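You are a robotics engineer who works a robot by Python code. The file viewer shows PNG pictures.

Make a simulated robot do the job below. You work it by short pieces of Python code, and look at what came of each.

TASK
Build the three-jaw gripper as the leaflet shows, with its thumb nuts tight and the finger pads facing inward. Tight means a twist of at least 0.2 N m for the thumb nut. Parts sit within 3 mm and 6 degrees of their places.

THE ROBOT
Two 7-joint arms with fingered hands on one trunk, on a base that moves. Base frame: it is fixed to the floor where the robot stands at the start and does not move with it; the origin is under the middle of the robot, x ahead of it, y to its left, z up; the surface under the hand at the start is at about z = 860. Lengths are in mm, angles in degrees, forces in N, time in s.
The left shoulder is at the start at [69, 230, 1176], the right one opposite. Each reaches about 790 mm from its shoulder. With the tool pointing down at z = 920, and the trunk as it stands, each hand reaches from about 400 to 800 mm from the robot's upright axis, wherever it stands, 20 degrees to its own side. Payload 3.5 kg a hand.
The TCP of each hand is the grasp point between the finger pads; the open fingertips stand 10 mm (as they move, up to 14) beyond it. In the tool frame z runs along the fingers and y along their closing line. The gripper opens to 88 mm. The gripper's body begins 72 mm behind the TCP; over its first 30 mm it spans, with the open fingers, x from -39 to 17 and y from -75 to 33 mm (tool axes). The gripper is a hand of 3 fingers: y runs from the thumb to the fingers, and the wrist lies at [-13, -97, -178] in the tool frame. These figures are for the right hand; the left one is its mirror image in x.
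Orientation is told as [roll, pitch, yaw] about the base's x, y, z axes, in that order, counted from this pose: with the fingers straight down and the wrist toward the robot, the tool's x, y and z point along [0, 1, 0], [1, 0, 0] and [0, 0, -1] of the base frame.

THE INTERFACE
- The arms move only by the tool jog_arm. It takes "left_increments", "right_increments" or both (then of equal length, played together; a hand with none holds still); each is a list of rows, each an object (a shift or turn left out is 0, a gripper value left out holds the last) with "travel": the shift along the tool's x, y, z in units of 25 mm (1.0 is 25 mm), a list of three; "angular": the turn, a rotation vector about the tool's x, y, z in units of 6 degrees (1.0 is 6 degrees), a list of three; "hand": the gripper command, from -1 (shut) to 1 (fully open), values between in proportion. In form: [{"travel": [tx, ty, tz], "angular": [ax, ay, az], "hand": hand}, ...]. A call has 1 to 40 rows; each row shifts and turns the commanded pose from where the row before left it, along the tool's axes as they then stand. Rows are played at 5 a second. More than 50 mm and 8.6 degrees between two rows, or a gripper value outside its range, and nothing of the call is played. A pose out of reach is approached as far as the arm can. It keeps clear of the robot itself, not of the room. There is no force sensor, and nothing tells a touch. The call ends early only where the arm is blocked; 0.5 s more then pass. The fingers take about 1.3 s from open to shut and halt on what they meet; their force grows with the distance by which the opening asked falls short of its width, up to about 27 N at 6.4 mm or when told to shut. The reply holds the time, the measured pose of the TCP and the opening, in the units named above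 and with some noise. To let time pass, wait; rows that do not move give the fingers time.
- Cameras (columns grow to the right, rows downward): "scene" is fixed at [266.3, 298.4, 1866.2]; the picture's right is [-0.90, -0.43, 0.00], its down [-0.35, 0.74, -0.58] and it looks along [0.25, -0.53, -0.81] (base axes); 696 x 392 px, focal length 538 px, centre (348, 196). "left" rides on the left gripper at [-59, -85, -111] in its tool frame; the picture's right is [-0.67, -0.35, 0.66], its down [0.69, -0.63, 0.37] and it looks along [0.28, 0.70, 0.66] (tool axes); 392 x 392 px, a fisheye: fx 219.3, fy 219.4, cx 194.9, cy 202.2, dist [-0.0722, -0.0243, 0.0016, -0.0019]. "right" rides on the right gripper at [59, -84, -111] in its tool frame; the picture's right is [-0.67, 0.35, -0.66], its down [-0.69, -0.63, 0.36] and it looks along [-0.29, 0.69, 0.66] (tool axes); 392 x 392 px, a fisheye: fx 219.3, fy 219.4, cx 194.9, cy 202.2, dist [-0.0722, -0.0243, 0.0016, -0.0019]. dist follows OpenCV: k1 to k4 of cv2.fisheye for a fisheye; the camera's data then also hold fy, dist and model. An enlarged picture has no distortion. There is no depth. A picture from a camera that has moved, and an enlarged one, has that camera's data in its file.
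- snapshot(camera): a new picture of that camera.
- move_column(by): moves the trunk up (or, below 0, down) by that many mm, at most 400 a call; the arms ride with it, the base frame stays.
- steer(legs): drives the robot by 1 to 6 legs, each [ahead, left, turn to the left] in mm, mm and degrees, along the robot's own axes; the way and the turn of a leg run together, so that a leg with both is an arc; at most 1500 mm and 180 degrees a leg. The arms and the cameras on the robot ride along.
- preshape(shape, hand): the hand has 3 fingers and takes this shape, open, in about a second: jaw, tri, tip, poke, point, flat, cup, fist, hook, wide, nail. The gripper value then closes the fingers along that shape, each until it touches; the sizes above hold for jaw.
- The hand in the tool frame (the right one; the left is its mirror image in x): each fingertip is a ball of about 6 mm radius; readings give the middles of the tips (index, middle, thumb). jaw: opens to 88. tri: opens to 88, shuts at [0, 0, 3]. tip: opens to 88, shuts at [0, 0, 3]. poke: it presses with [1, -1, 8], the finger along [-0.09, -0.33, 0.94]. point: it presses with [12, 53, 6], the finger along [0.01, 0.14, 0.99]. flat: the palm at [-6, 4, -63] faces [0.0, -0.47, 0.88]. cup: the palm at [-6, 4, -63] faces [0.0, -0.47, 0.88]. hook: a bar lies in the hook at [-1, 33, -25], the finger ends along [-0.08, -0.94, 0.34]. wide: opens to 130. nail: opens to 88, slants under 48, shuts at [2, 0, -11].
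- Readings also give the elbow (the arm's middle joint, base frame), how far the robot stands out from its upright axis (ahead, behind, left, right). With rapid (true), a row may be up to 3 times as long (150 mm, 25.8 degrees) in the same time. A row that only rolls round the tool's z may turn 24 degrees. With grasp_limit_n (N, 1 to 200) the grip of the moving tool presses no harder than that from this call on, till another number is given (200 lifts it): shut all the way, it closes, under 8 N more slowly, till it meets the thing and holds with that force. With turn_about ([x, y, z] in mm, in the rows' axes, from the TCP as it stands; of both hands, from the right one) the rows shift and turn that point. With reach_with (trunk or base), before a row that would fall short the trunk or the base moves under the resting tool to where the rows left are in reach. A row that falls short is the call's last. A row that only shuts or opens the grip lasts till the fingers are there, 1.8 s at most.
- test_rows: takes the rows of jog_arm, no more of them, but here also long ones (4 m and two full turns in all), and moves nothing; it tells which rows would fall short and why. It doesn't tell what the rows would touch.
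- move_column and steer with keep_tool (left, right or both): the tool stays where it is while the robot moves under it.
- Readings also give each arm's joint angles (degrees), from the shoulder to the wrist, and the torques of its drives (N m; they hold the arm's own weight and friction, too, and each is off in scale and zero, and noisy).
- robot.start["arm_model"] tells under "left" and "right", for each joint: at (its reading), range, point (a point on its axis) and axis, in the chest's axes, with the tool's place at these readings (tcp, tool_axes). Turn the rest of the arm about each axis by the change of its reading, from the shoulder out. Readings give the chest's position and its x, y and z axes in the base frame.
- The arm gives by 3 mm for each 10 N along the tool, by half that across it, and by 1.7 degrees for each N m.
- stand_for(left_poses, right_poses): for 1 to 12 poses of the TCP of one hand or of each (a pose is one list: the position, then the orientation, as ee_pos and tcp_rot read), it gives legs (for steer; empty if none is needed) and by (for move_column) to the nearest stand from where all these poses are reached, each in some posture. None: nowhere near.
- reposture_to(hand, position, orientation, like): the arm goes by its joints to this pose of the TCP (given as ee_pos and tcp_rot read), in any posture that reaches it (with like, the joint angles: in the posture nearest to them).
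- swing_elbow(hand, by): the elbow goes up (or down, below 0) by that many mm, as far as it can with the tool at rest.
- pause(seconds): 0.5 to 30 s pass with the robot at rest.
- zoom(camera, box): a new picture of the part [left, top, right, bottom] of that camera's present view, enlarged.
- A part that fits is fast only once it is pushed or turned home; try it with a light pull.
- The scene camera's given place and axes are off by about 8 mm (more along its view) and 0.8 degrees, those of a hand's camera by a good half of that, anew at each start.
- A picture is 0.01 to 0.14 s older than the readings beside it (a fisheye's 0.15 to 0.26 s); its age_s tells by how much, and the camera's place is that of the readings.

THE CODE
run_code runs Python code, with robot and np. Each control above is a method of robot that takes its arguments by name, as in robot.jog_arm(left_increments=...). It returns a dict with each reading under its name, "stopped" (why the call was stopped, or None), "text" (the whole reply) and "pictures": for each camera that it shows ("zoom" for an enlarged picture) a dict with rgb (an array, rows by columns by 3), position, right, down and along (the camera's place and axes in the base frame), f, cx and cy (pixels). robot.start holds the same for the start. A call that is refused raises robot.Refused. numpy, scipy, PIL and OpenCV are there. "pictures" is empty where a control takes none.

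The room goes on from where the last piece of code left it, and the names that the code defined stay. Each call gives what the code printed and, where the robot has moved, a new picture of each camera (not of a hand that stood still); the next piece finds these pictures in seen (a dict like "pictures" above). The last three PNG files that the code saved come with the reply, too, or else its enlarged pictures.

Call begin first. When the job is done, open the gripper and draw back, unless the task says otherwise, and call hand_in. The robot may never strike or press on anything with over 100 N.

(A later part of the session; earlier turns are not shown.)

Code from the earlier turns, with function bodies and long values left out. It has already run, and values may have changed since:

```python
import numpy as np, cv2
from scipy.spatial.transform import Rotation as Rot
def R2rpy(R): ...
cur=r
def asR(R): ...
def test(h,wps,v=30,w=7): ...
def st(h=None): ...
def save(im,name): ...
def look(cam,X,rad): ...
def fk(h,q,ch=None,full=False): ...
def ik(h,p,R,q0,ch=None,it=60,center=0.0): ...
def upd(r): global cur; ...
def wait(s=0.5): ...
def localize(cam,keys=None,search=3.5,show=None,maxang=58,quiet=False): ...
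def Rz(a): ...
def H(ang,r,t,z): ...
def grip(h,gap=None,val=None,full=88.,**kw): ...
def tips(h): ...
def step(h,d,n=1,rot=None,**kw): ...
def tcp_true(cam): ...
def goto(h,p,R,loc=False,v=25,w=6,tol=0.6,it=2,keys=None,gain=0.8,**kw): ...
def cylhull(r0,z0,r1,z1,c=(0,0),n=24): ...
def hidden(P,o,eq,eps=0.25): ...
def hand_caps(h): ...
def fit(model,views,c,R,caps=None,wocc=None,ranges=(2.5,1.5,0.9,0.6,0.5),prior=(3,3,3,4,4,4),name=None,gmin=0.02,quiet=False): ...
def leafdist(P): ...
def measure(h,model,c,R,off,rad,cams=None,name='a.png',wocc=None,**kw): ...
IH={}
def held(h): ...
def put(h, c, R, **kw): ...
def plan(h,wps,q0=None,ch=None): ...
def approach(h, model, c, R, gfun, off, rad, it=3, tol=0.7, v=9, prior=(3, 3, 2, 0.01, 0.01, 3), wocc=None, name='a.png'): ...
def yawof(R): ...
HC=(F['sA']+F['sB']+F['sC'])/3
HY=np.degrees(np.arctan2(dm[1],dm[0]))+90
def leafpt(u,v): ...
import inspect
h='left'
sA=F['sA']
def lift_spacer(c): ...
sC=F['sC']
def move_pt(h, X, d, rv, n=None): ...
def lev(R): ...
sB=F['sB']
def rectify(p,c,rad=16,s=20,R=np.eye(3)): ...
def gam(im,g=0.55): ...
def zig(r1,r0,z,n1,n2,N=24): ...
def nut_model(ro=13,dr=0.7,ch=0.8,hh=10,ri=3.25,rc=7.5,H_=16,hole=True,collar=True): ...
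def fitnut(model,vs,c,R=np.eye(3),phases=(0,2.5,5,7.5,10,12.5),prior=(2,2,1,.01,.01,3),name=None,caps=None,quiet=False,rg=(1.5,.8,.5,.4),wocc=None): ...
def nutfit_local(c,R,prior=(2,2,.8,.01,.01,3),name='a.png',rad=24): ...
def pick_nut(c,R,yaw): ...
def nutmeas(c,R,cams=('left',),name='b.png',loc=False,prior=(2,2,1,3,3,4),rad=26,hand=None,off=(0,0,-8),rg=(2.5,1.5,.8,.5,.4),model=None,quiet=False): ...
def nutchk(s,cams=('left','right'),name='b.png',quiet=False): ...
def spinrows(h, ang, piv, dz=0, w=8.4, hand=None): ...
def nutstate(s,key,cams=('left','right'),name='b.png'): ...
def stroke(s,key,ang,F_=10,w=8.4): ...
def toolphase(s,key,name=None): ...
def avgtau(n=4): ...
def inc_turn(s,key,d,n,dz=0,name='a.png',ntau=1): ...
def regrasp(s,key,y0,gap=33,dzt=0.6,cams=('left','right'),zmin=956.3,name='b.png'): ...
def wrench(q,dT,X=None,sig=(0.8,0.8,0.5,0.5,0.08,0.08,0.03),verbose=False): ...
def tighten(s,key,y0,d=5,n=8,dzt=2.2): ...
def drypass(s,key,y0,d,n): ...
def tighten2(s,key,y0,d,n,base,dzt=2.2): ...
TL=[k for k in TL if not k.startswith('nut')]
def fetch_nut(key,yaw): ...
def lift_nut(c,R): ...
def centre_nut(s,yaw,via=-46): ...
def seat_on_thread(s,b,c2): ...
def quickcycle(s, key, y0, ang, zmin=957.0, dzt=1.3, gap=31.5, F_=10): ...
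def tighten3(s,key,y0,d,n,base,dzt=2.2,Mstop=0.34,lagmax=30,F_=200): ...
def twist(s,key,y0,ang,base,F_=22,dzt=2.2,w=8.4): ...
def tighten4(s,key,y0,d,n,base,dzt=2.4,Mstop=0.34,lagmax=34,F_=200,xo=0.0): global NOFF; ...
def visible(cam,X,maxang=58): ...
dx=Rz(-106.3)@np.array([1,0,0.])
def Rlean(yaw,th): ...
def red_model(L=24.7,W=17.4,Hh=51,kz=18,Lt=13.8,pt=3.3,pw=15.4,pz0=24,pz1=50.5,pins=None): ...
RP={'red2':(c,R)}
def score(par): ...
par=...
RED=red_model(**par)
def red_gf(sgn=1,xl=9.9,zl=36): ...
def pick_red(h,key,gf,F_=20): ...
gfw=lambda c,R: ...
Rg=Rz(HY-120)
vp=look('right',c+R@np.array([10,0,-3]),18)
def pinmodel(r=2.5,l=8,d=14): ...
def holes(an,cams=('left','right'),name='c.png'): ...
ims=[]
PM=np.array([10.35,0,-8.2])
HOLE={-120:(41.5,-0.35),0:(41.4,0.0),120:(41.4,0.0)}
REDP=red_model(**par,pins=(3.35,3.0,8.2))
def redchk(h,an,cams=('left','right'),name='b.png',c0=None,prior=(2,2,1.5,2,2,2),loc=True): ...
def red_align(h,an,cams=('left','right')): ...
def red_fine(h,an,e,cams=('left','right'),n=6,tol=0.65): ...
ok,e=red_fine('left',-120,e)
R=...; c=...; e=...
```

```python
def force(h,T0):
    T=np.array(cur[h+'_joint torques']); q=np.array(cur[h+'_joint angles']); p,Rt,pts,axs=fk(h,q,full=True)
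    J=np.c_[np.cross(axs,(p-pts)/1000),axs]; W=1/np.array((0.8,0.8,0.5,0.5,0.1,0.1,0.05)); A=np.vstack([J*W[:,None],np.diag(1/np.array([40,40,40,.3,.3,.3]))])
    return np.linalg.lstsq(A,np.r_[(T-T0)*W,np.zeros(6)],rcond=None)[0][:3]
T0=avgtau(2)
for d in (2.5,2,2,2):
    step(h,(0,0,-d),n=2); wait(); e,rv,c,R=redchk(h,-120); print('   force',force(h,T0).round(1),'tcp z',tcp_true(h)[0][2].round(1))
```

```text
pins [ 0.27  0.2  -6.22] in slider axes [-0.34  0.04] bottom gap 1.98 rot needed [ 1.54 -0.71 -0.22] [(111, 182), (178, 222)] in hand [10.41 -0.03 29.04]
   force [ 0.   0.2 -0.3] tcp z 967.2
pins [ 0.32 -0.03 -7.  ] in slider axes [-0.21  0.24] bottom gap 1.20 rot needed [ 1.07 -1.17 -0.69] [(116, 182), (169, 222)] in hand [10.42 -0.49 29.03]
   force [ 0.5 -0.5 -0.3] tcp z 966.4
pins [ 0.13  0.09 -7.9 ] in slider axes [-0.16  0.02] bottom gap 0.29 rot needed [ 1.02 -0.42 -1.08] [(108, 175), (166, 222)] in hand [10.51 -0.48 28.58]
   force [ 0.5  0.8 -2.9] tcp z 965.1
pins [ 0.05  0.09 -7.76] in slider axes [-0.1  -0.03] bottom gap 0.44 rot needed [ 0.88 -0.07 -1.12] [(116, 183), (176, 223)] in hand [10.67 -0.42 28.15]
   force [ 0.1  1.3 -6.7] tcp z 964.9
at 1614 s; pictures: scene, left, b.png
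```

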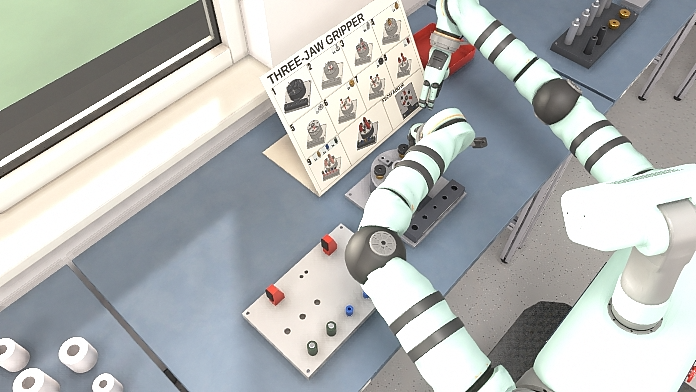

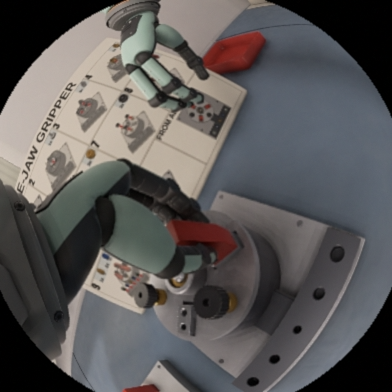

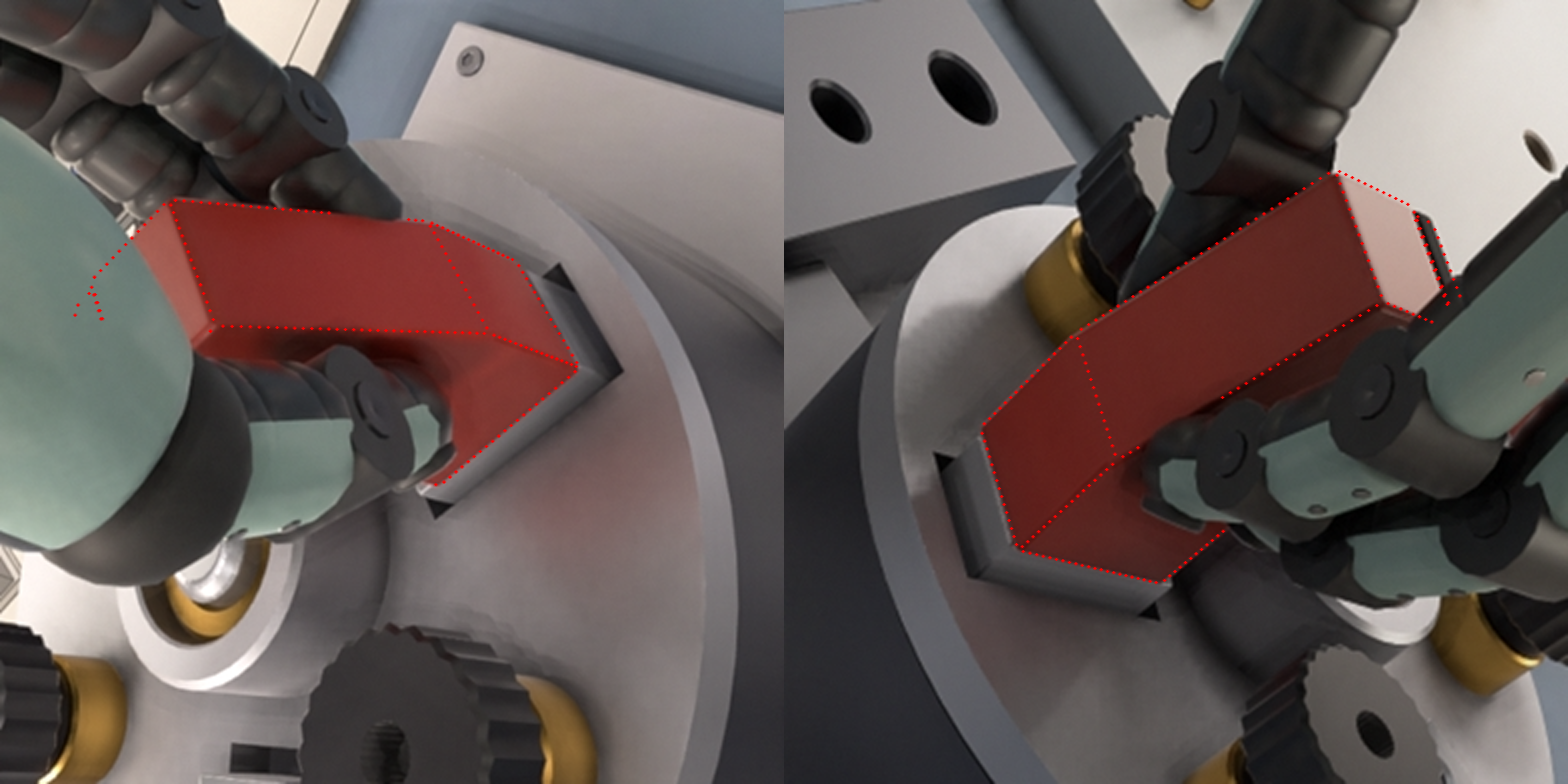

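```python
for d in (2,2):
    step(h,(0,0,-d),n=2); wait(); e,rv,c,R=redchk(h,-120); print('   force',force(h,T0).round(1),'tcp z',tcp_true(h)[0][2].round(1))
for d in (3,3,2,2):
    step(h,(0,0,d),n=2); wait(); e,rv,c,R=redchk(h,-120); f=force(h,T0); print('   force',f.round(1),'tcp z',tcp_true(h)[0][2].round(1))
    if f[2]>4 or e[2]>-6.8: break
```

```text
pins [ 0.25  0.12 -7.85] in slider axes [-0.27  0.09] bottom gap 0.35 rot needed [ 0.91  0.03 -1.03] [(107, 179), (183, 223)] in hand [10.6  -0.34 27.83]
   force [  1.2   2.2 -10.9] tcp z 964.5
pins [ 0.29  0.18 -7.86] in slider axes [-0.34  0.07] bottom gap 0.34 rot needed [ 0.8   0.3  -1.11] [(115, 180), (184, 223)] in hand [10.72 -0.44 27.22]
   force [  0.1   3.1 -15.1] tcp z 964.0
pins [ 0.32  0.19 -7.83] in slider axes [-0.36  0.08] bottom gap 0.37 rot needed [ 0.74  0.26 -1.03] [(112, 183), (177, 224)] in hand [10.83 -0.44 27.71]
   force [-0.6  1.7 -9.2] tcp z 964.5
pins [ 0.29  0.36 -7.76] in slider axes [-0.46 -0.06] bottom gap 0.44 rot needed [ 1.06  0.72 -0.9 ] [(124, 184), (187, 226)] in hand [10.7  -0.15 28.34]
   force [-0.5  2.6 -2.9] tcp z 965.2
pins [ 0.46  0.43 -7.62] in slider axes [-0.63  0.01] bottom gap 0.58 rot needed [ 1.42  0.16 -0.89] [(115, 183), (183, 225)] in hand [10.58 -0.16 28.95]
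   force [-0.1  0.7  1.9] tcp z 965.8
pins [ 0.41  0.43 -7.51] in slider axes [-0.6  -0.02] bottom gap 0.68 rot needed [ 0.99  0.22 -0.91] [(118, 183), (181, 224)] in hand [10.87 -0.28 29.32]
   force [-1.8 -0.6  6.1] tcp z 966.3
at 1621 s; pictures: scene, b.png
```

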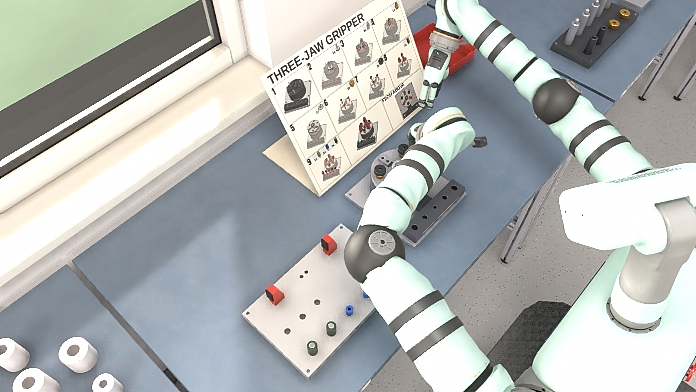

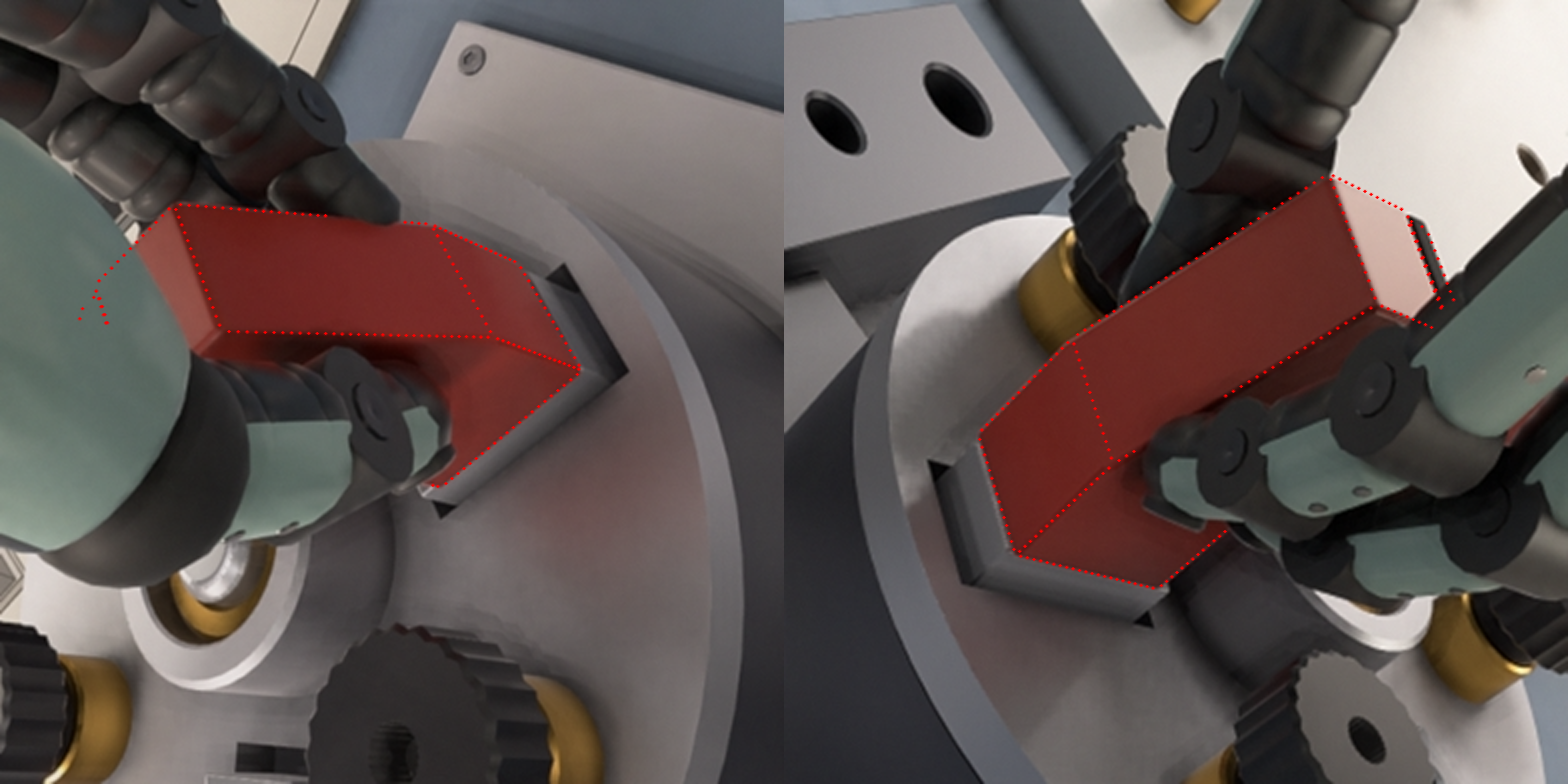

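```python
step(h,(0,0,-5),n=2); wait(); print(force(h,T0).round(1)); step(h,(0,0,2),n=1)
grip(h,28); wait()
step(h,(0,0,60),n=6); wait()
FR_={}
def redfinal(an,cams=('left','right'),name='b.png'):
    Rg=Rz(HY+an); c0=H(an,*HOLE[an],937.0)-Rg@np.array([10.35,0,0]); keep=dict(IH)
    e,rv,c,R=redchk('left',an,cams,name=name,c0=(c0,Rg)); IH.update(keep); FR_[an]=(c,R)
redfinal(-120)
```

```text
[-1.4  0.  -3.7]
left gap 26.8 [[-7.9, 20.4, 2.7], [5.8, 19.8, 3.4], [-0.3, -20.2, 2.8]]
pins [ 0.18 -0.07 -8.01] in slider axes [-0.08  0.17] bottom gap 0.19 rot needed [ 0.88 -0.33 -0.06] [(214, 247), (232, 305)] in hand [ 9.16  0.34 89.45]
at 1626 s; pictures: scene, left, b.png
```

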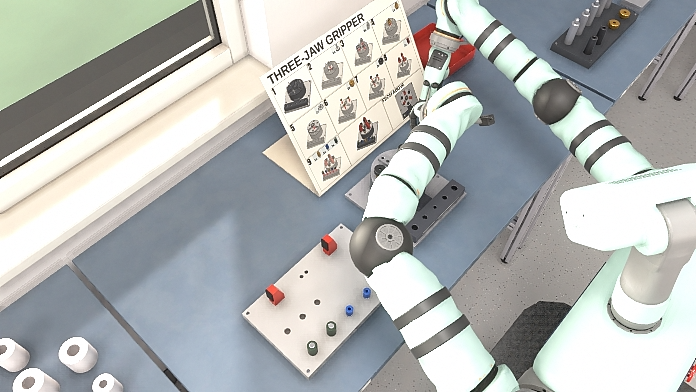

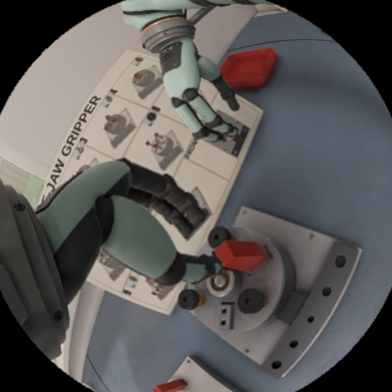

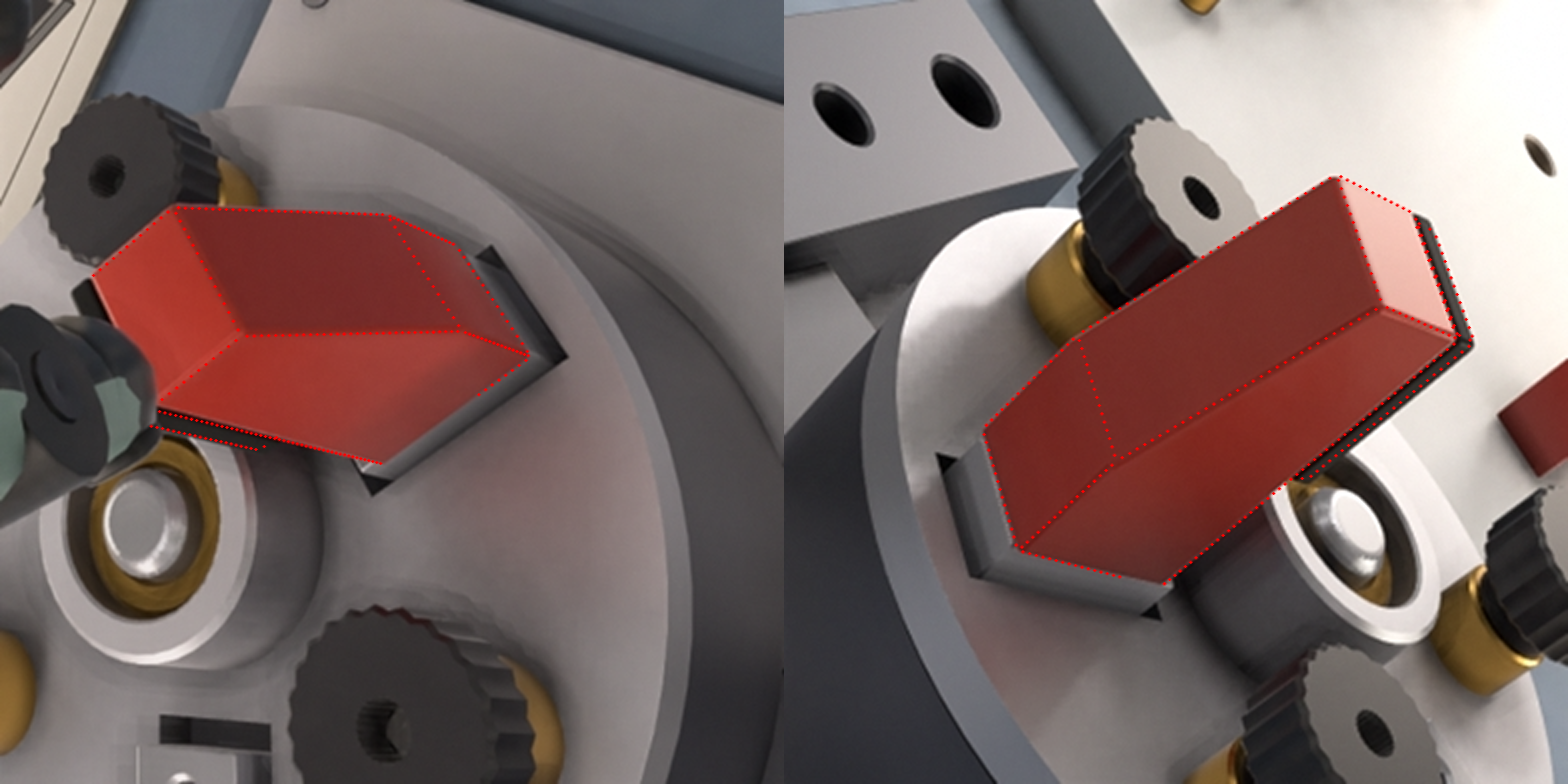

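```python
def flip(q): 
    q=np.array(q,float); q[4]-=180; q[5]*=-1; q[6]=(q[6]+360)%360-180; return q
g=RP['red1'][0]+dx*11+[0,0,28]; s1=H(120,43,0,965)
q0=flip([100,75,-70,112,100,-95,100]); print(q0)
q=plan(h,[((480,-30,1100),0),((520,-50,1060),40),((g[0],g[1],1030),80),((g[0],g[1],1020),120),((g[0],g[1],1000),163.7),(g,163.7),((g[0],g[1],1040),163.7),((g[0]-30,g[1],1040),120),((520,-120,1040),70),((490,-280,1040),30),(s1+[0,0,60],13.7),(s1,13.7)],q0=q0)
```

```text
[100.  75. -70. 112. -80.  95. -80.]
[ 480  -30 1100] [0. 0. 0.] [ 122.   92.  -75.  129. -128.  112. -136.] err 0.0 margin 15 elbow [ 328.  260. 1225.]
[ 520  -50 1060] [ 0.  0. 40.] [ 138.   72. -105.  116. -132.  122. -102.] err 0.0 margin 28 elbow [ 363.  172. 1274.]
[ 594.  -55. 1030.] [ 0.  0. 80.] [ 134.   53. -117.   83. -123.  130.  -88.] err 0.0 margin 30 elbow [ 398.   79. 1265.]
[ 594.  -55. 1020.] [  0.   0. 120.] [ 130.   44. -127.   61. -111.  146.  -77.] err 0.0 margin 18 elbow [ 410.   32. 1245.]
[ 594.  -55. 1000.] [  0.   0. 164.] [ 120.   44. -122.   45. -106.  160.  -53.] err 0.0 margin 4 elbow [ 430.   39. 1200.]
[594. -55. 906.] [  0.   0. 164.] [ 110.   44. -114.   49.  -96.  139.  -34.] err 0.0 margin 25 elbow [ 443.   49. 1150.]
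[ 594.  -55. 1040.] [  0.   0. 164.] [ 129.   36. -147.   40.  -94.  164.  -72.] err 34.1 margin 0 elbow [ 413.    3. 1230.]
[ 564.  -55. 1040.] [  0.   0. 120.] [ 135.   48. -126.   70. -109.  146.  -71.] err 0.0 margin 18 elbow [ 397.   50. 1269.]
[ 520 -120 1040] [ 0.  0. 70.] [ 139.   50. -113.   96. -118.  129.  -80.] err 0.0 margin 31 elbow [ 383.   56. 1289.]
[ 490 -280 1040] [ 0.  0. 30.] [ 138.   32. -102.   87. -120.  114.  -95.] err 0.0 margin 32 elbow [ 373.  -38. 1279.]
[ 481. -373. 1025.] [ 0.  0. 14.] [ 136.   18. -100.   72. -119.  105. -105.] err 0.0 margin 34 elbow [ 357. -102. 1252.]
[ 481. -373.  965.] [ 0.  0. 14.] [ 131.   16. -103.   75. -120.   99.  -97.] err 0.0 margin 39 elbow [ 368. -109. 1226.]
at 1626 s; pictures: none, as the robot has not moved
```

```python
goto(h,(470,-300,1040),-30,it=1)
goto(h,(470,-60,1080),10,it=1); st(h)
qa=np.array(cur[h+'_joint angles'])
qb,e_=ik(h,(470,-60,1080),10,[122,85,-80,125,-128,112,-125],center=0.1); print(qb,e_)
for t in np.linspace(0,1,11):
    p,Rt,pts,axs=fk(h,qa+(qb-qa)*t,full=True); print(round(t,1),p.round(0),'cam',(p+Rt@[-59,-85,-111]).round(0),'wrist',pts[5].round(0),'leaf',round(leafdist(p)))
```

```text
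left at [ 472.77 -297.64 1038.78] [ -0.12  -0.07 -30.16] err [ 2.77  2.36 -1.22] q [120.9, 47.7, -79.3, 106.1, 104.5, -91.2, 103.2]
left at [ 467.55  -59.02 1080.3 ] [ 0.05 -0.03  9.85] err [-2.45  0.98  0.3 ] q [137.9, 83.7, -93.1, 130.3, 126.2, -113.1, 135.4]
left [468.6, -58.4, 1080.1] [0.2, 0.0, 9.9] gap 27.3 q [137.9, 83.7, -93.1, 130.3, 126.2, -113.1, 135.4] elb [334.5, 224.9, 1258.7] chest [18.3, -150.8, 1082.4]
[ 130.47   82.67  -84.85  129.7  -131.83  117.8  -121.  ] 1.0134418135438813e-12
0.0 [ 468.  -56. 1082.] cam [ 394. -129. 1193.] wrist [ 370.  -60. 1260.] leaf 319
0.1 [ 503. -109. 1114.] cam [ 381. -138. 1200.] wrist [ 370.  -61. 1260.] leaf 293
0.2 [ 518. -162. 1165.] cam [ 372. -136. 1195.] wrist [ 370.  -61. 1260.] leaf 293
0.3 [ 503. -210. 1218.] cam [ 381. -126. 1185.] wrist [ 370.  -62. 1259.] leaf 321
0.4 [ 458. -245. 1253.] cam [ 407. -118. 1187.] wrist [ 371.  -62. 1259.] leaf 366
0.5 [ 399. -263. 1252.] cam [ 432. -121. 1208.] wrist [ 371.  -62. 1259.] leaf 410
0.6 [ 353. -259. 1211.] cam [ 436. -135. 1238.] wrist [ 371.  -63. 1259.] leaf 429
0.7 [ 342. -232. 1149.] cam [ 417. -150. 1253.] wrist [ 371.  -63. 1258.] leaf 413
0.8 [ 372. -183. 1094.] cam [ 396. -158. 1242.] wrist [ 372.  -64. 1258.] leaf 373
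0.9 [ 423. -122. 1070.] cam [ 389. -151. 1215.] wrist [ 372.  -64. 1258.] leaf 333
1.0 [ 470.  -60. 1080.] cam [ 397. -133. 1191.] wrist [ 372.  -64. 1258.] leaf 315
at 1630 s; pictures: scene, left
```

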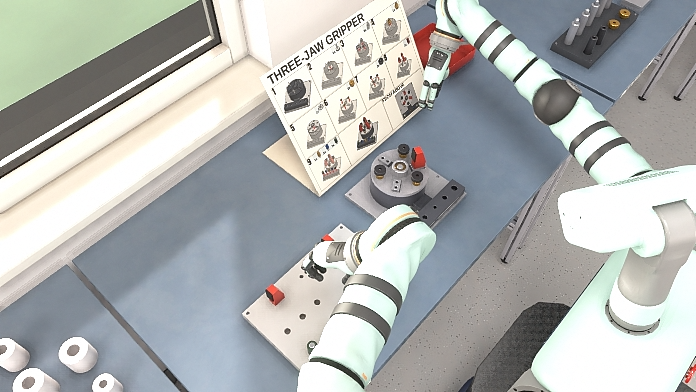

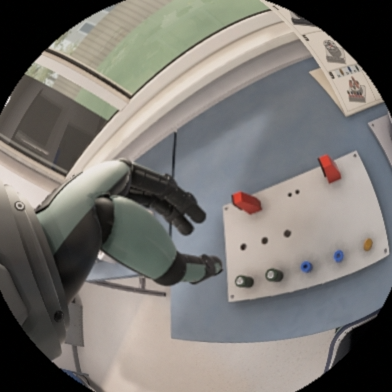

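```python
qm=qa+(qb-qa)*0.58; pm,Rm=fk(h,qm)
r=upd(robot.reposture_to(hand=h,position=[float(x) for x in pm],orientation=[float(x) for x in R2rpy(Rm)],like=[float(x) for x in qm])); st(h); print(r['stopped'])
r=upd(robot.reposture_to(hand=h,position=[470,-60,1080],orientation=[0,0,10],like=[float(x) for x in qb])); st(h); print(r['stopped'])
print(test(h,[((520,-50,1060),45),((g[0],g[1],1020),90),((g[0],g[1],985),130),((g[0],g[1],965),163.7),(g,163.7)])[:400])
```

```text
left [359.8, -260.9, 1222.5] [119.9, 56.0, -146.4] gap 27.4 q [132.9, 83.8, -87.1, 130.5, -25.6, 21.0, -11.1] elb [339.2, 222.6, 1250.2] chest [18.0, -150.4, 1083.6]
None
left [470.0, -59.5, 1080.4] [-0.2, 0.2, 10.1] gap 27.4 q [129.8, 83.3, -84.0, 129.9, -131.7, 117.9, -121.2] elb [347.3, 223.4, 1246.4] chest [17.1, -150.7, 1083.9]
None
every row is in reach
left fingertips at the last pose, as now bent (base frame): [[578.0, -42.0, 903.0], [573.0, -56.0, 903.0], [615.0, -61.0, 903.0]]
at 1636 s; pictures: scene
```

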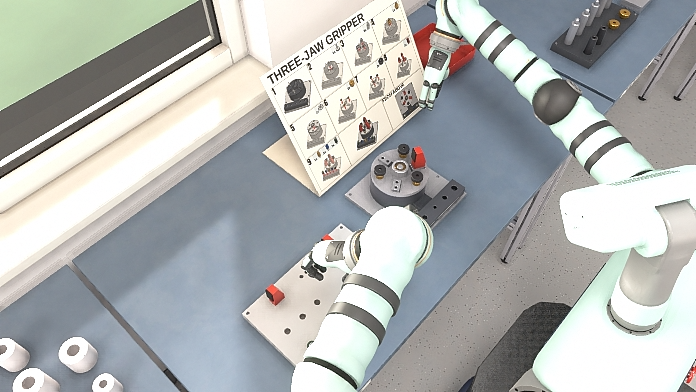

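```python
grip(h,32)
for wp in [((520,-50,1060),45),((g[0],g[1],1020),90),((g[0],g[1],985),130),((g[0],g[1],960),163.7)]:
    goto(h,*wp,it=1)
wait(); localize(h,keys=TL)
c,R=fit(RED,[look(h,RP['red1'][0]+dx*10+[0,0,25],42)],*RP['red1'],caps=hand_caps(h),prior=(3,3,1,.3,.3,2),ranges=(4,2.5,1.5,.9,.5),name='a.png')
RP['red1']=(c,R); st(h)
```

```text
left gap 31.2 [[-8.3, 21.3, 2.8], [7.2, 22.2, 3.3], [0.0, -23.1, 2.8]]
left at [ 520.21  -52.52 1059.76] [ 0.28  0.02 45.07] err [ 0.21 -2.52 -0.24] q [130.7, 71.4, -95.5, 114.0, -140.7, 135.0, -106.2]
left at [ 595.09  -54.76 1019.93] [-0.24 -0.19 89.82] err [ 1.3   0.21 -0.07] q [128.3, 53.1, -110.7, 78.3, -131.6, 141.8, -88.7]
left at [592.14 -54.18 986.42] [  0.09   0.32 129.91] err [-1.65  0.8   1.42] q [122.3, 46.4, -115.5, 59.6, -119.7, 152.2, -69.6]
left at [593.46 -55.17 960.28] [ -0.13  -0.28 163.77] err [-0.33 -0.19  0.28] q [114.1, 46.4, -110.3, 48.6, -109.7, 154.6, -44.0]
loc left ['TFL', 'TFR', 'gr1'] rot [-0.06 -0.03 -0.02] shift [-2.88  2.33  0.51] res 0.29
fit [596.6  -43.85 878.  ] rpy [   0.29   -0.23 -106.17] inl [(233, 324)] sd [0.25 0.11 0.47 0.11 0.2  0.3 ]
left [596.2, -53.7, 959.7] [-0.2, -0.2, 163.7] gap 31.3 q [114.1, 46.4, -110.3, 48.6, -109.6, 154.6, -44.0] elb [434.6, 53.0, 1172.9] chest [18.7, -150.1, 1083.4]
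at 1645 s; pictures: scene, left, a.png
```

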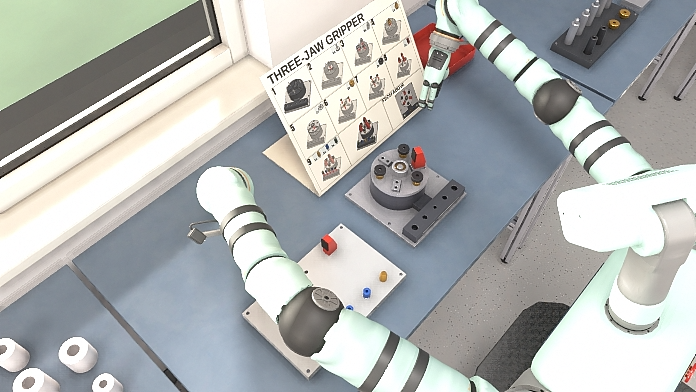

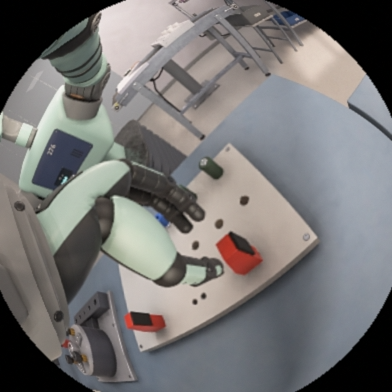

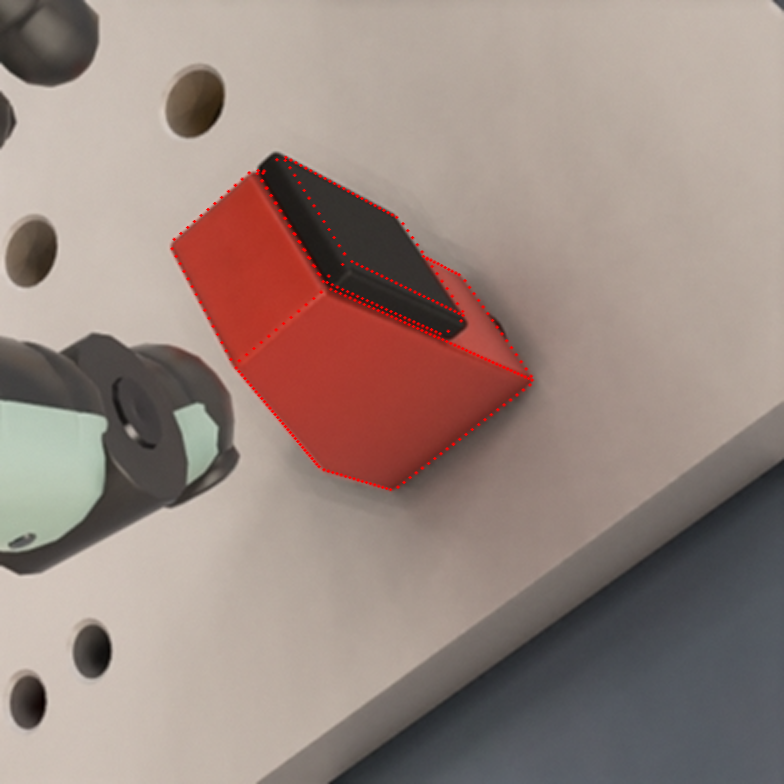

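```python
gfw=lambda c,R:(c+Rz(yawof(R))@np.array([10.3,0,28]),asR(163.7))
upw=lambda c,R:(gfw(c,R)[0]+[0,0,34],asR(163.7))
c,R=approach(h,RED,c,R,upw,(10,0,25),40,it=2,prior=(3,3,1,.3,.3,2),tol=1.5)
c,R=approach(h,RED,c,R,gfw,(10,0,25),40,it=3,prior=(3,3,1,.3,.3,2),tol=1.0)
grip(h,val=-1,grasp_limit_n=16); wait(1.0); tips(h)
c,R=measure(h,RED,c,R,(10,0,25),40,cams=[h],name='b.png',prior=(2,2,1,2,2,3))
```

```text
approach err [  1.25  -0.07 -19.37]
  approach err [0.37 1.47 0.62]
  approach err [-0.89 -0.42 -0.49]
  part [596.73 -44.93 878.61] [   0.22   -0.3  -106.49] [(208, 292)]
  approach err [ -0.89  -0.42 -34.49]
  approach err [ 0.36 -0.72  1.05]
  approach err [-0.53 -0.22  0.49]
  part [597.55 -46.32 878.07] [   0.29   -0.45 -106.83] [(200, 297)]
left gap 14.0 [[-7.4, 12.7, 2.7], [6.5, 12.6, 3.4], [-0.1, -12.7, 2.0]]
left gap 13.2 [[-7.4, 12.7, 2.7], [7.6, 13.4, 3.1], [0.5, -11.7, 1.2]]
fit [596.81 -46.46 877.96] rpy [  -0.81   -0.09 -103.09] inl [(186, 270)] sd [0.45 0.14 0.65 0.16 0.37 0.35]
  in hand [-9.47  0.87 27.5 ] part z in tool [ -0.25  -0.9  -57.29]
at 1653 s; pictures: scene, left, a.png, b.png
```

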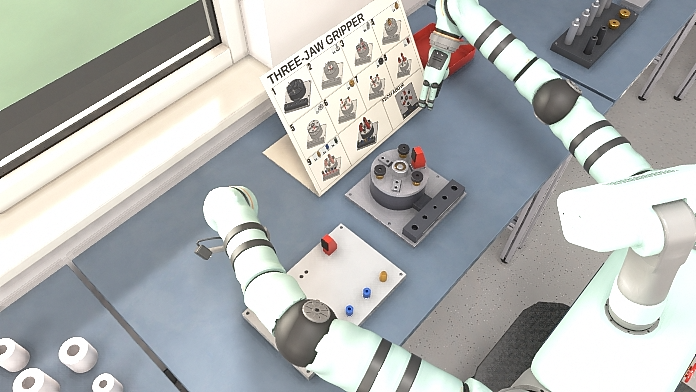

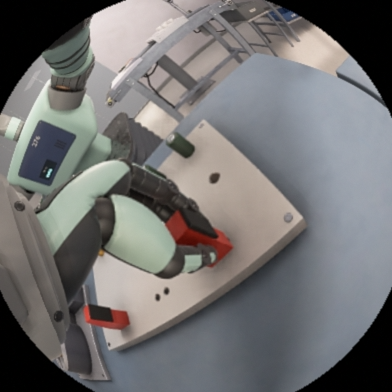

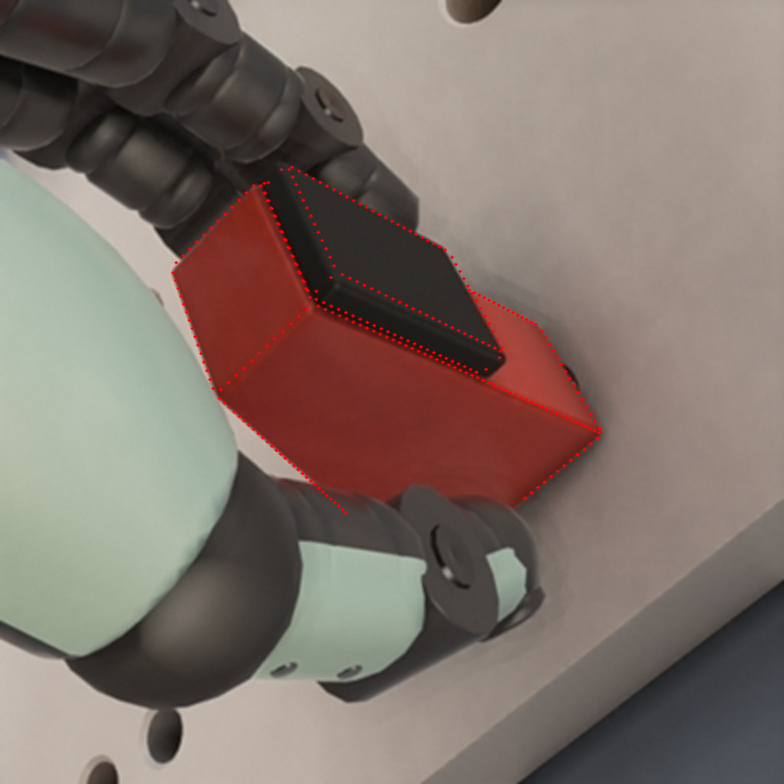

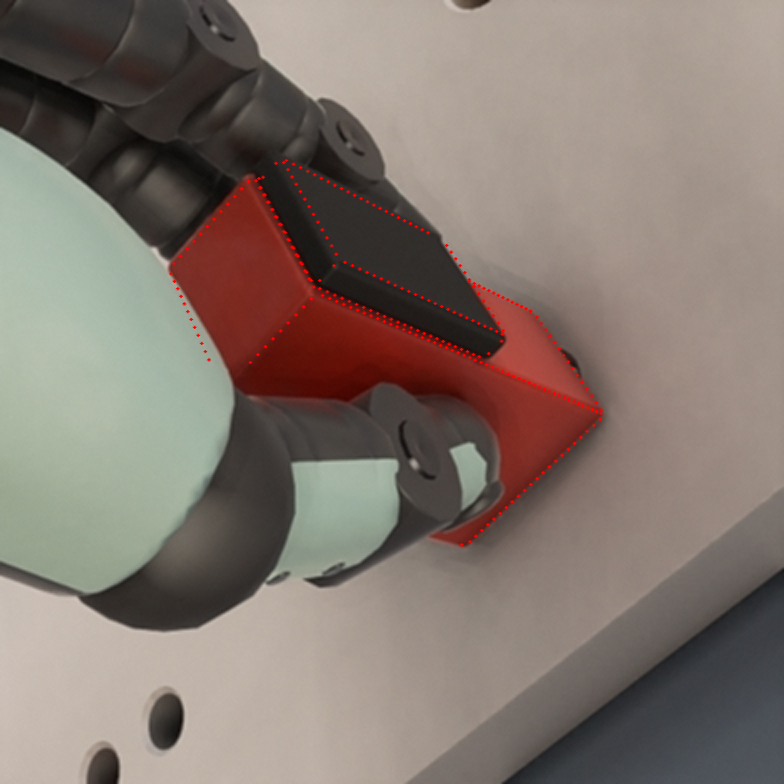

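```python
step(h,(0,0,14),n=4); step(h,(0,0,48),n=4); wait(); tips(h)
for wp in [((g[0],g[1],990),130),((g[0],g[1],1025),90),((520,-110,1045),55),((490,-260,1045),25)]:
    goto(h,*wp,it=1)
wait(); tips(h)
c,R=held(h); c,R=measure(h,RED,c,R,(10,0,25),40,cams=[h],name='a.png',prior=(2,2,1,2,2,3))
for P in [(525,-585,990),(495,-595,985)]:
    Rr=asR(85); print([round(leafdist(np.array(P)+Rr@np.array(o))) for o in [(0,0,0),(-24,45,-40),(-39,33,-72),(-39,-75,-100),(-50,-97,-178)]])
```

```text
left gap 12.8 [[-7.4, 12.7, 2.7], [8.2, 12.6, 4.0], [1.7, -12.2, 1.5]]
left at [592.3  -54.58 991.71] [  0.1   -0.2  130.28] err [-1.5   0.39  1.71] q [124.9, 44.8, -121.4, 58.6, -113.0, 149.2, -69.0]
left at [ 595.07  -55.55 1023.56] [-0.25  0.06 89.64] err [ 1.27 -0.58 -1.44] q [133.9, 50.5, -120.8, 77.5, -118.6, 132.0, -84.1]
left at [ 522.42 -109.16 1044.61] [ 0.27 -0.09 55.23] err [ 2.42  0.84 -0.39] q [140.1, 55.3, -111.0, 102.8, -122.2, 123.6, -87.8]
left at [ 486.96 -261.67 1047.04] [-0.01 -0.16 24.96] err [-3.04 -1.67  2.04] q [138.6, 37.8, -100.5, 94.5, -121.9, 113.2, -97.1]
left gap 12.3 [[-7.4, 12.2, 3.3], [8.3, 11.5, 4.4], [1.5, -13.0, 3.3]]
fit [ 490.5  -270.66 1019.46] rpy [ -0.98  -0.04 113.57] inl [(201, 273)] sd [0.26 0.35 0.58 0.32 0.25 0.37]
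  in hand [-9.37 -0.78 27.24] part z in tool [ -0.03  -0.84 -57.29]
[94, 102, 103, 99, 125]
[114, 122, 123, 118, 145]
at 1665 s; pictures: scene, left, a.png
```

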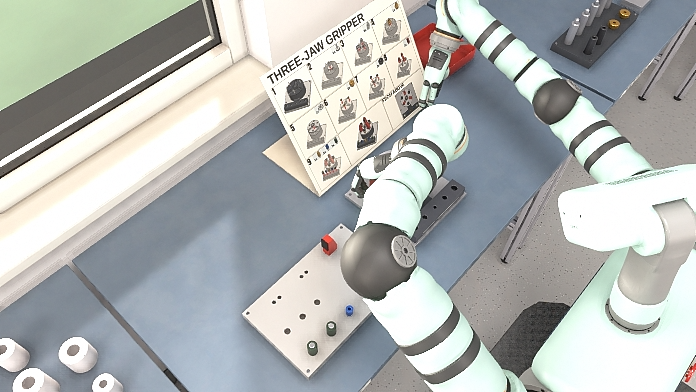

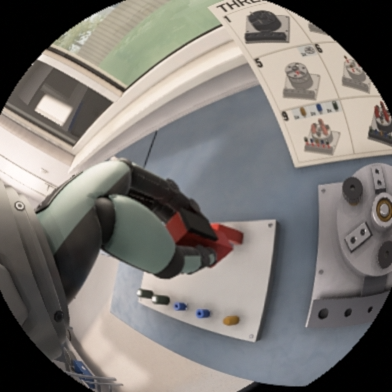

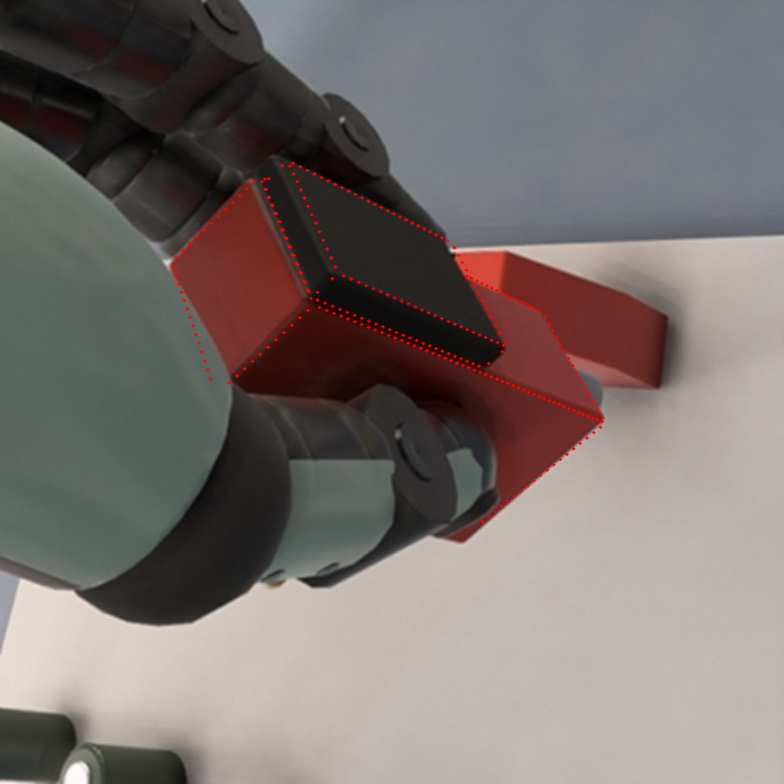

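```python
goto('right',(522,-585,990),85,it=1)
Rg=Rz(HY+120); T=H(120,*HOLE[120],936.7)
put(h,T+[0,0,65]-Rg@PM,Rg,it=1)
def red_align(h,an,cams=('left','right')):
    Rg=Rz(HY+an); T=H(an,*HOLE[an],936.7)
    put(h,T+[0,0,25]-Rg@PM,Rg,it=1); wait(); localize(h,quiet=True)
    put(h,T+[0,0,7]-Rg@PM,Rg,it=1); wait()
    e,rv,c,R=redchk(h,an,cams)
    for i in range(2):
        if np.linalg.norm(rv)<0.9 and e[2]<4: break
        move_pt(h,T+e,(-e[0]*.7,-e[1]*.7,0.8*(2.8-e[2])),rv*0.8); wait(); e,rv,c,R=redchk(h,an,cams)
    return e,rv,c,R
e,rv,c,R=red_align('left',120)
ok,e=red_fine('left',120,e)
```

```text
>> right hand out of reach, approached as far as the arm can: row 2 (row 2: the arm is stretched; short by 16.0 mm and 0.0 degrees)
Traceback (most recent call last):
  File "code200", line 1, in <module>
    goto('right',(522,-585,990),85,it=1)
    ~~~~^^^^^^^^^^^^^^^^^^^^^^^^^^^^^^^^
  File "code43", line 10, in goto
    r=jog(h,mkrows(p0,Ra,p0+g*(p-p0),Rb,v,w),**kw)
  File "code91", line 7, in jog
    raise RuntimeError('short or stopped')
RuntimeError: short or stopped
at 1665 s; pictures: scene, right
```

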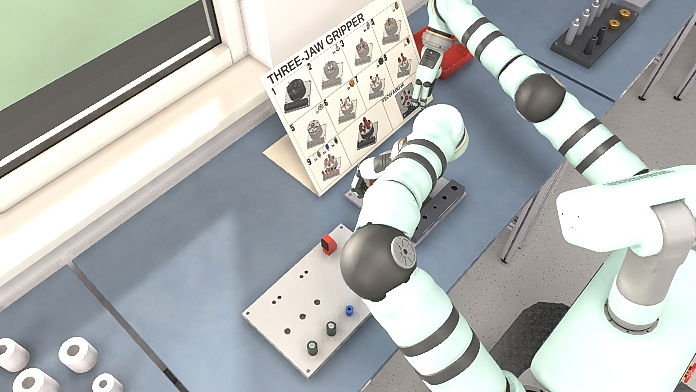

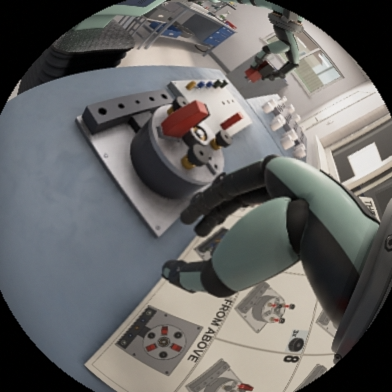

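```python
st('right'); goto('right',(505,-575,998),78,it=1)
Rg=Rz(HY+120); T=H(120,*HOLE[120],936.7)
put(h,T+[0,0,65]-Rg@PM,Rg,it=1)
def red_align(h,an,cams=('left','right')):
    Rg=Rz(HY+an); T=H(an,*HOLE[an],936.7)
    put(h,T+[0,0,25]-Rg@PM,Rg,it=1); wait(); localize(h,quiet=True)
    put(h,T+[0,0,7]-Rg@PM,Rg,it=1); wait()
    e,rv,c,R=redchk(h,an,cams)
    for i in range(2):
        if np.linalg.norm(rv)<0.9 and e[2]<4: break
        move_pt(h,T+e,(-e[0]*.7,-e[1]*.7,0.8*(2.8-e[2])),rv*0.8); wait(); e,rv,c,R=redchk(h,an,cams)
    return e,rv,c,R
e,rv,c,R=red_align('left',120)
ok,e=red_fine('left',120,e)
```

```text
right [510.1, -588.8, 987.3] [-0.1, -0.2, 85.2] gap 26.8 q [104.7, 36.6, -32.8, 3.1, 142.6, -144.9, -47.2] elb [270.1, -525.9, 1145.1] chest [19.7, -152.2, 1081.0]
right at [ 504.14 -571.76  997.61] [ 0.24  0.57 77.87] err [-0.86  3.24 -0.39] q [89.4, 47.3, -30.4, 43.1, 147.4, -135.8, -24.3]
left at [ 485.16 -374.75 1037.36] [-0.22  0.96 15.15] err [2.23 0.87 0.24] q [136.9, 18.7, -98.7, 69.3, -119.4, 107.8, -108.0]
left at [ 483.   -377.88  996.93] [-0.26  1.03 15.04] err [ 0.08 -2.26 -0.19] q [133.4, 17.5, -99.3, 72.0, -121.1, 105.1, -102.3]
left at [ 482.12 -375.7   979.15] [-0.18  0.86 15.09] err [-0.81 -0.08  0.03] q [131.9, 17.3, -99.7, 73.5, -122.0, 103.8, -99.7]
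pins [-0.7  -1.42  8.04] in slider axes [-1.22  1.02] bottom gap 16.24 rot needed [ 0.48  0.16 -1.08] [(221, 290), (185, 335)] in hand [-9.6  -1.18 26.54]
pins [-0.66  0.96  3.65] in slider axes [1.09 0.41] bottom gap 11.85 rot needed [-0.39  0.12  0.07] [(226, 291), (171, 334)] in hand [-9.51 -1.21 26.38]
pins [-0.27  0.29  2.91] in slider axes [0.35 0.2 ] bottom gap 11.11 rot needed [-0.44  0.09  0.1 ] [(225, 290), (152, 333)] in hand [-9.6  -1.41 26.14]
at 1673 s; pictures: scene, right, left, b.png
```

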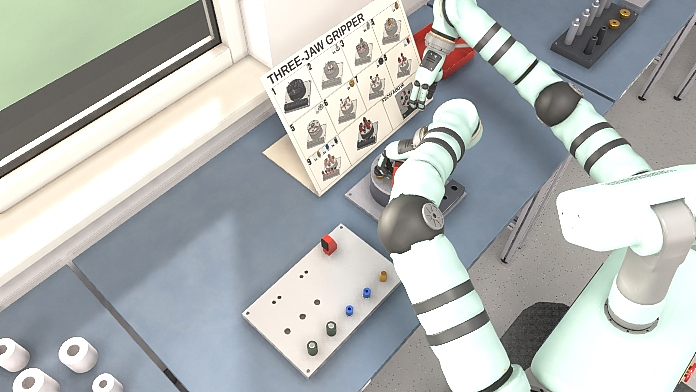

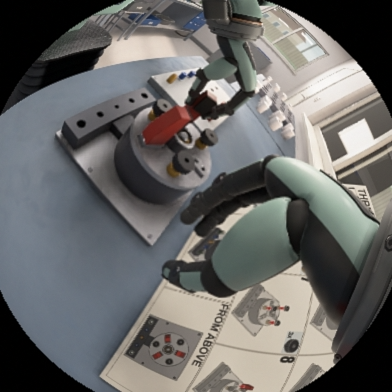

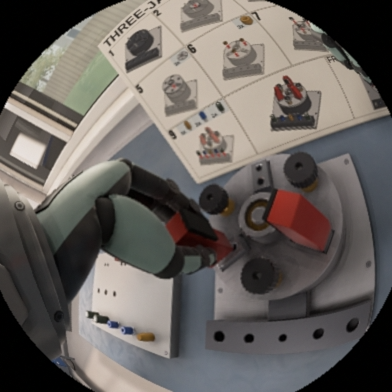

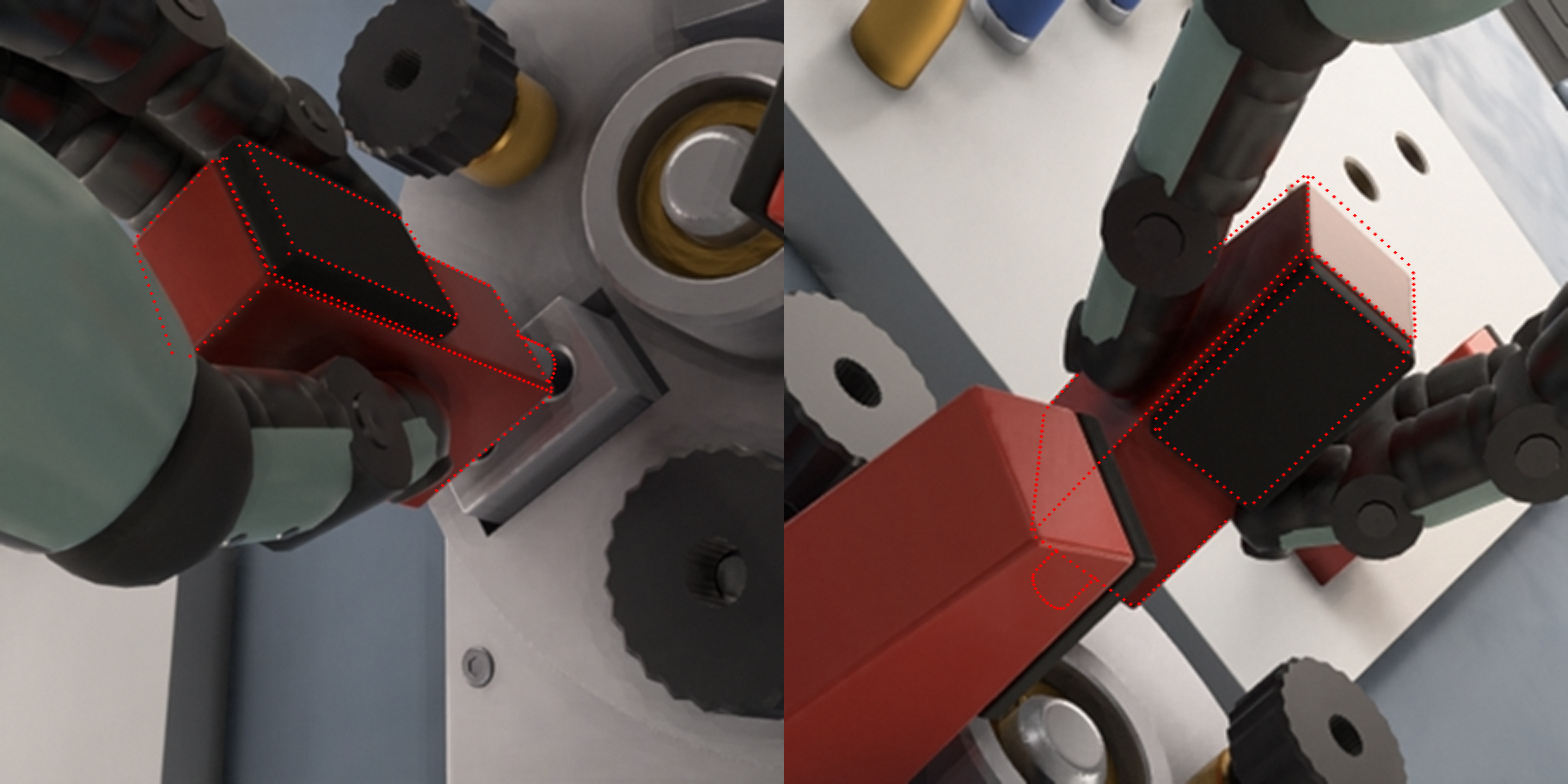

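```python
src=inspect.getsource(redchk).replace("        return m\n","        for a_,(c_,R_) in FR_.items():\n            if a_!=an:\n                for eq in REDBIG['occ']: m|=hidden((W-c_+R_@[0.5,0,0])@R_,R_.T@(o-c_),eq)\n        return m\n")
exec(src); REDBIG=red_model(L=25.6,W=18.6,Hh=52.3,kz=19,Lt=15,pt=4.2,pw=17,pz0=23,pz1=52)
e,rv,c,R=redchk(h,120,name='a.png')
ok,e=red_fine('left',120,e)
if ok:
    T0=avgtau(2)
    step(h,(-e[0]*.4,-e[1]*.4,-e[2]-4),n=3); wait(); e,rv,c,R=redchk(h,120); print(force(h,T0).round(1))
```

```text
pins [-0.19  0.34  2.86] in slider axes [0.37 0.1 ] bottom gap 11.06 rot needed [-0.39  0.04  0.22] [(220, 290), (145, 250)] in hand [-9.58 -1.33 26.18]
pins [-0.06 -0.24 -3.96] in slider axes [-0.22  0.11] bottom gap 4.24 rot needed [ 1.2  -0.4   0.49] [(215, 276), (153, 239)] in hand [-10.1   -1.78  26.27]
[0.3 0.6 0.2]
at 1676 s; pictures: scene, left, a.png, b.png
```

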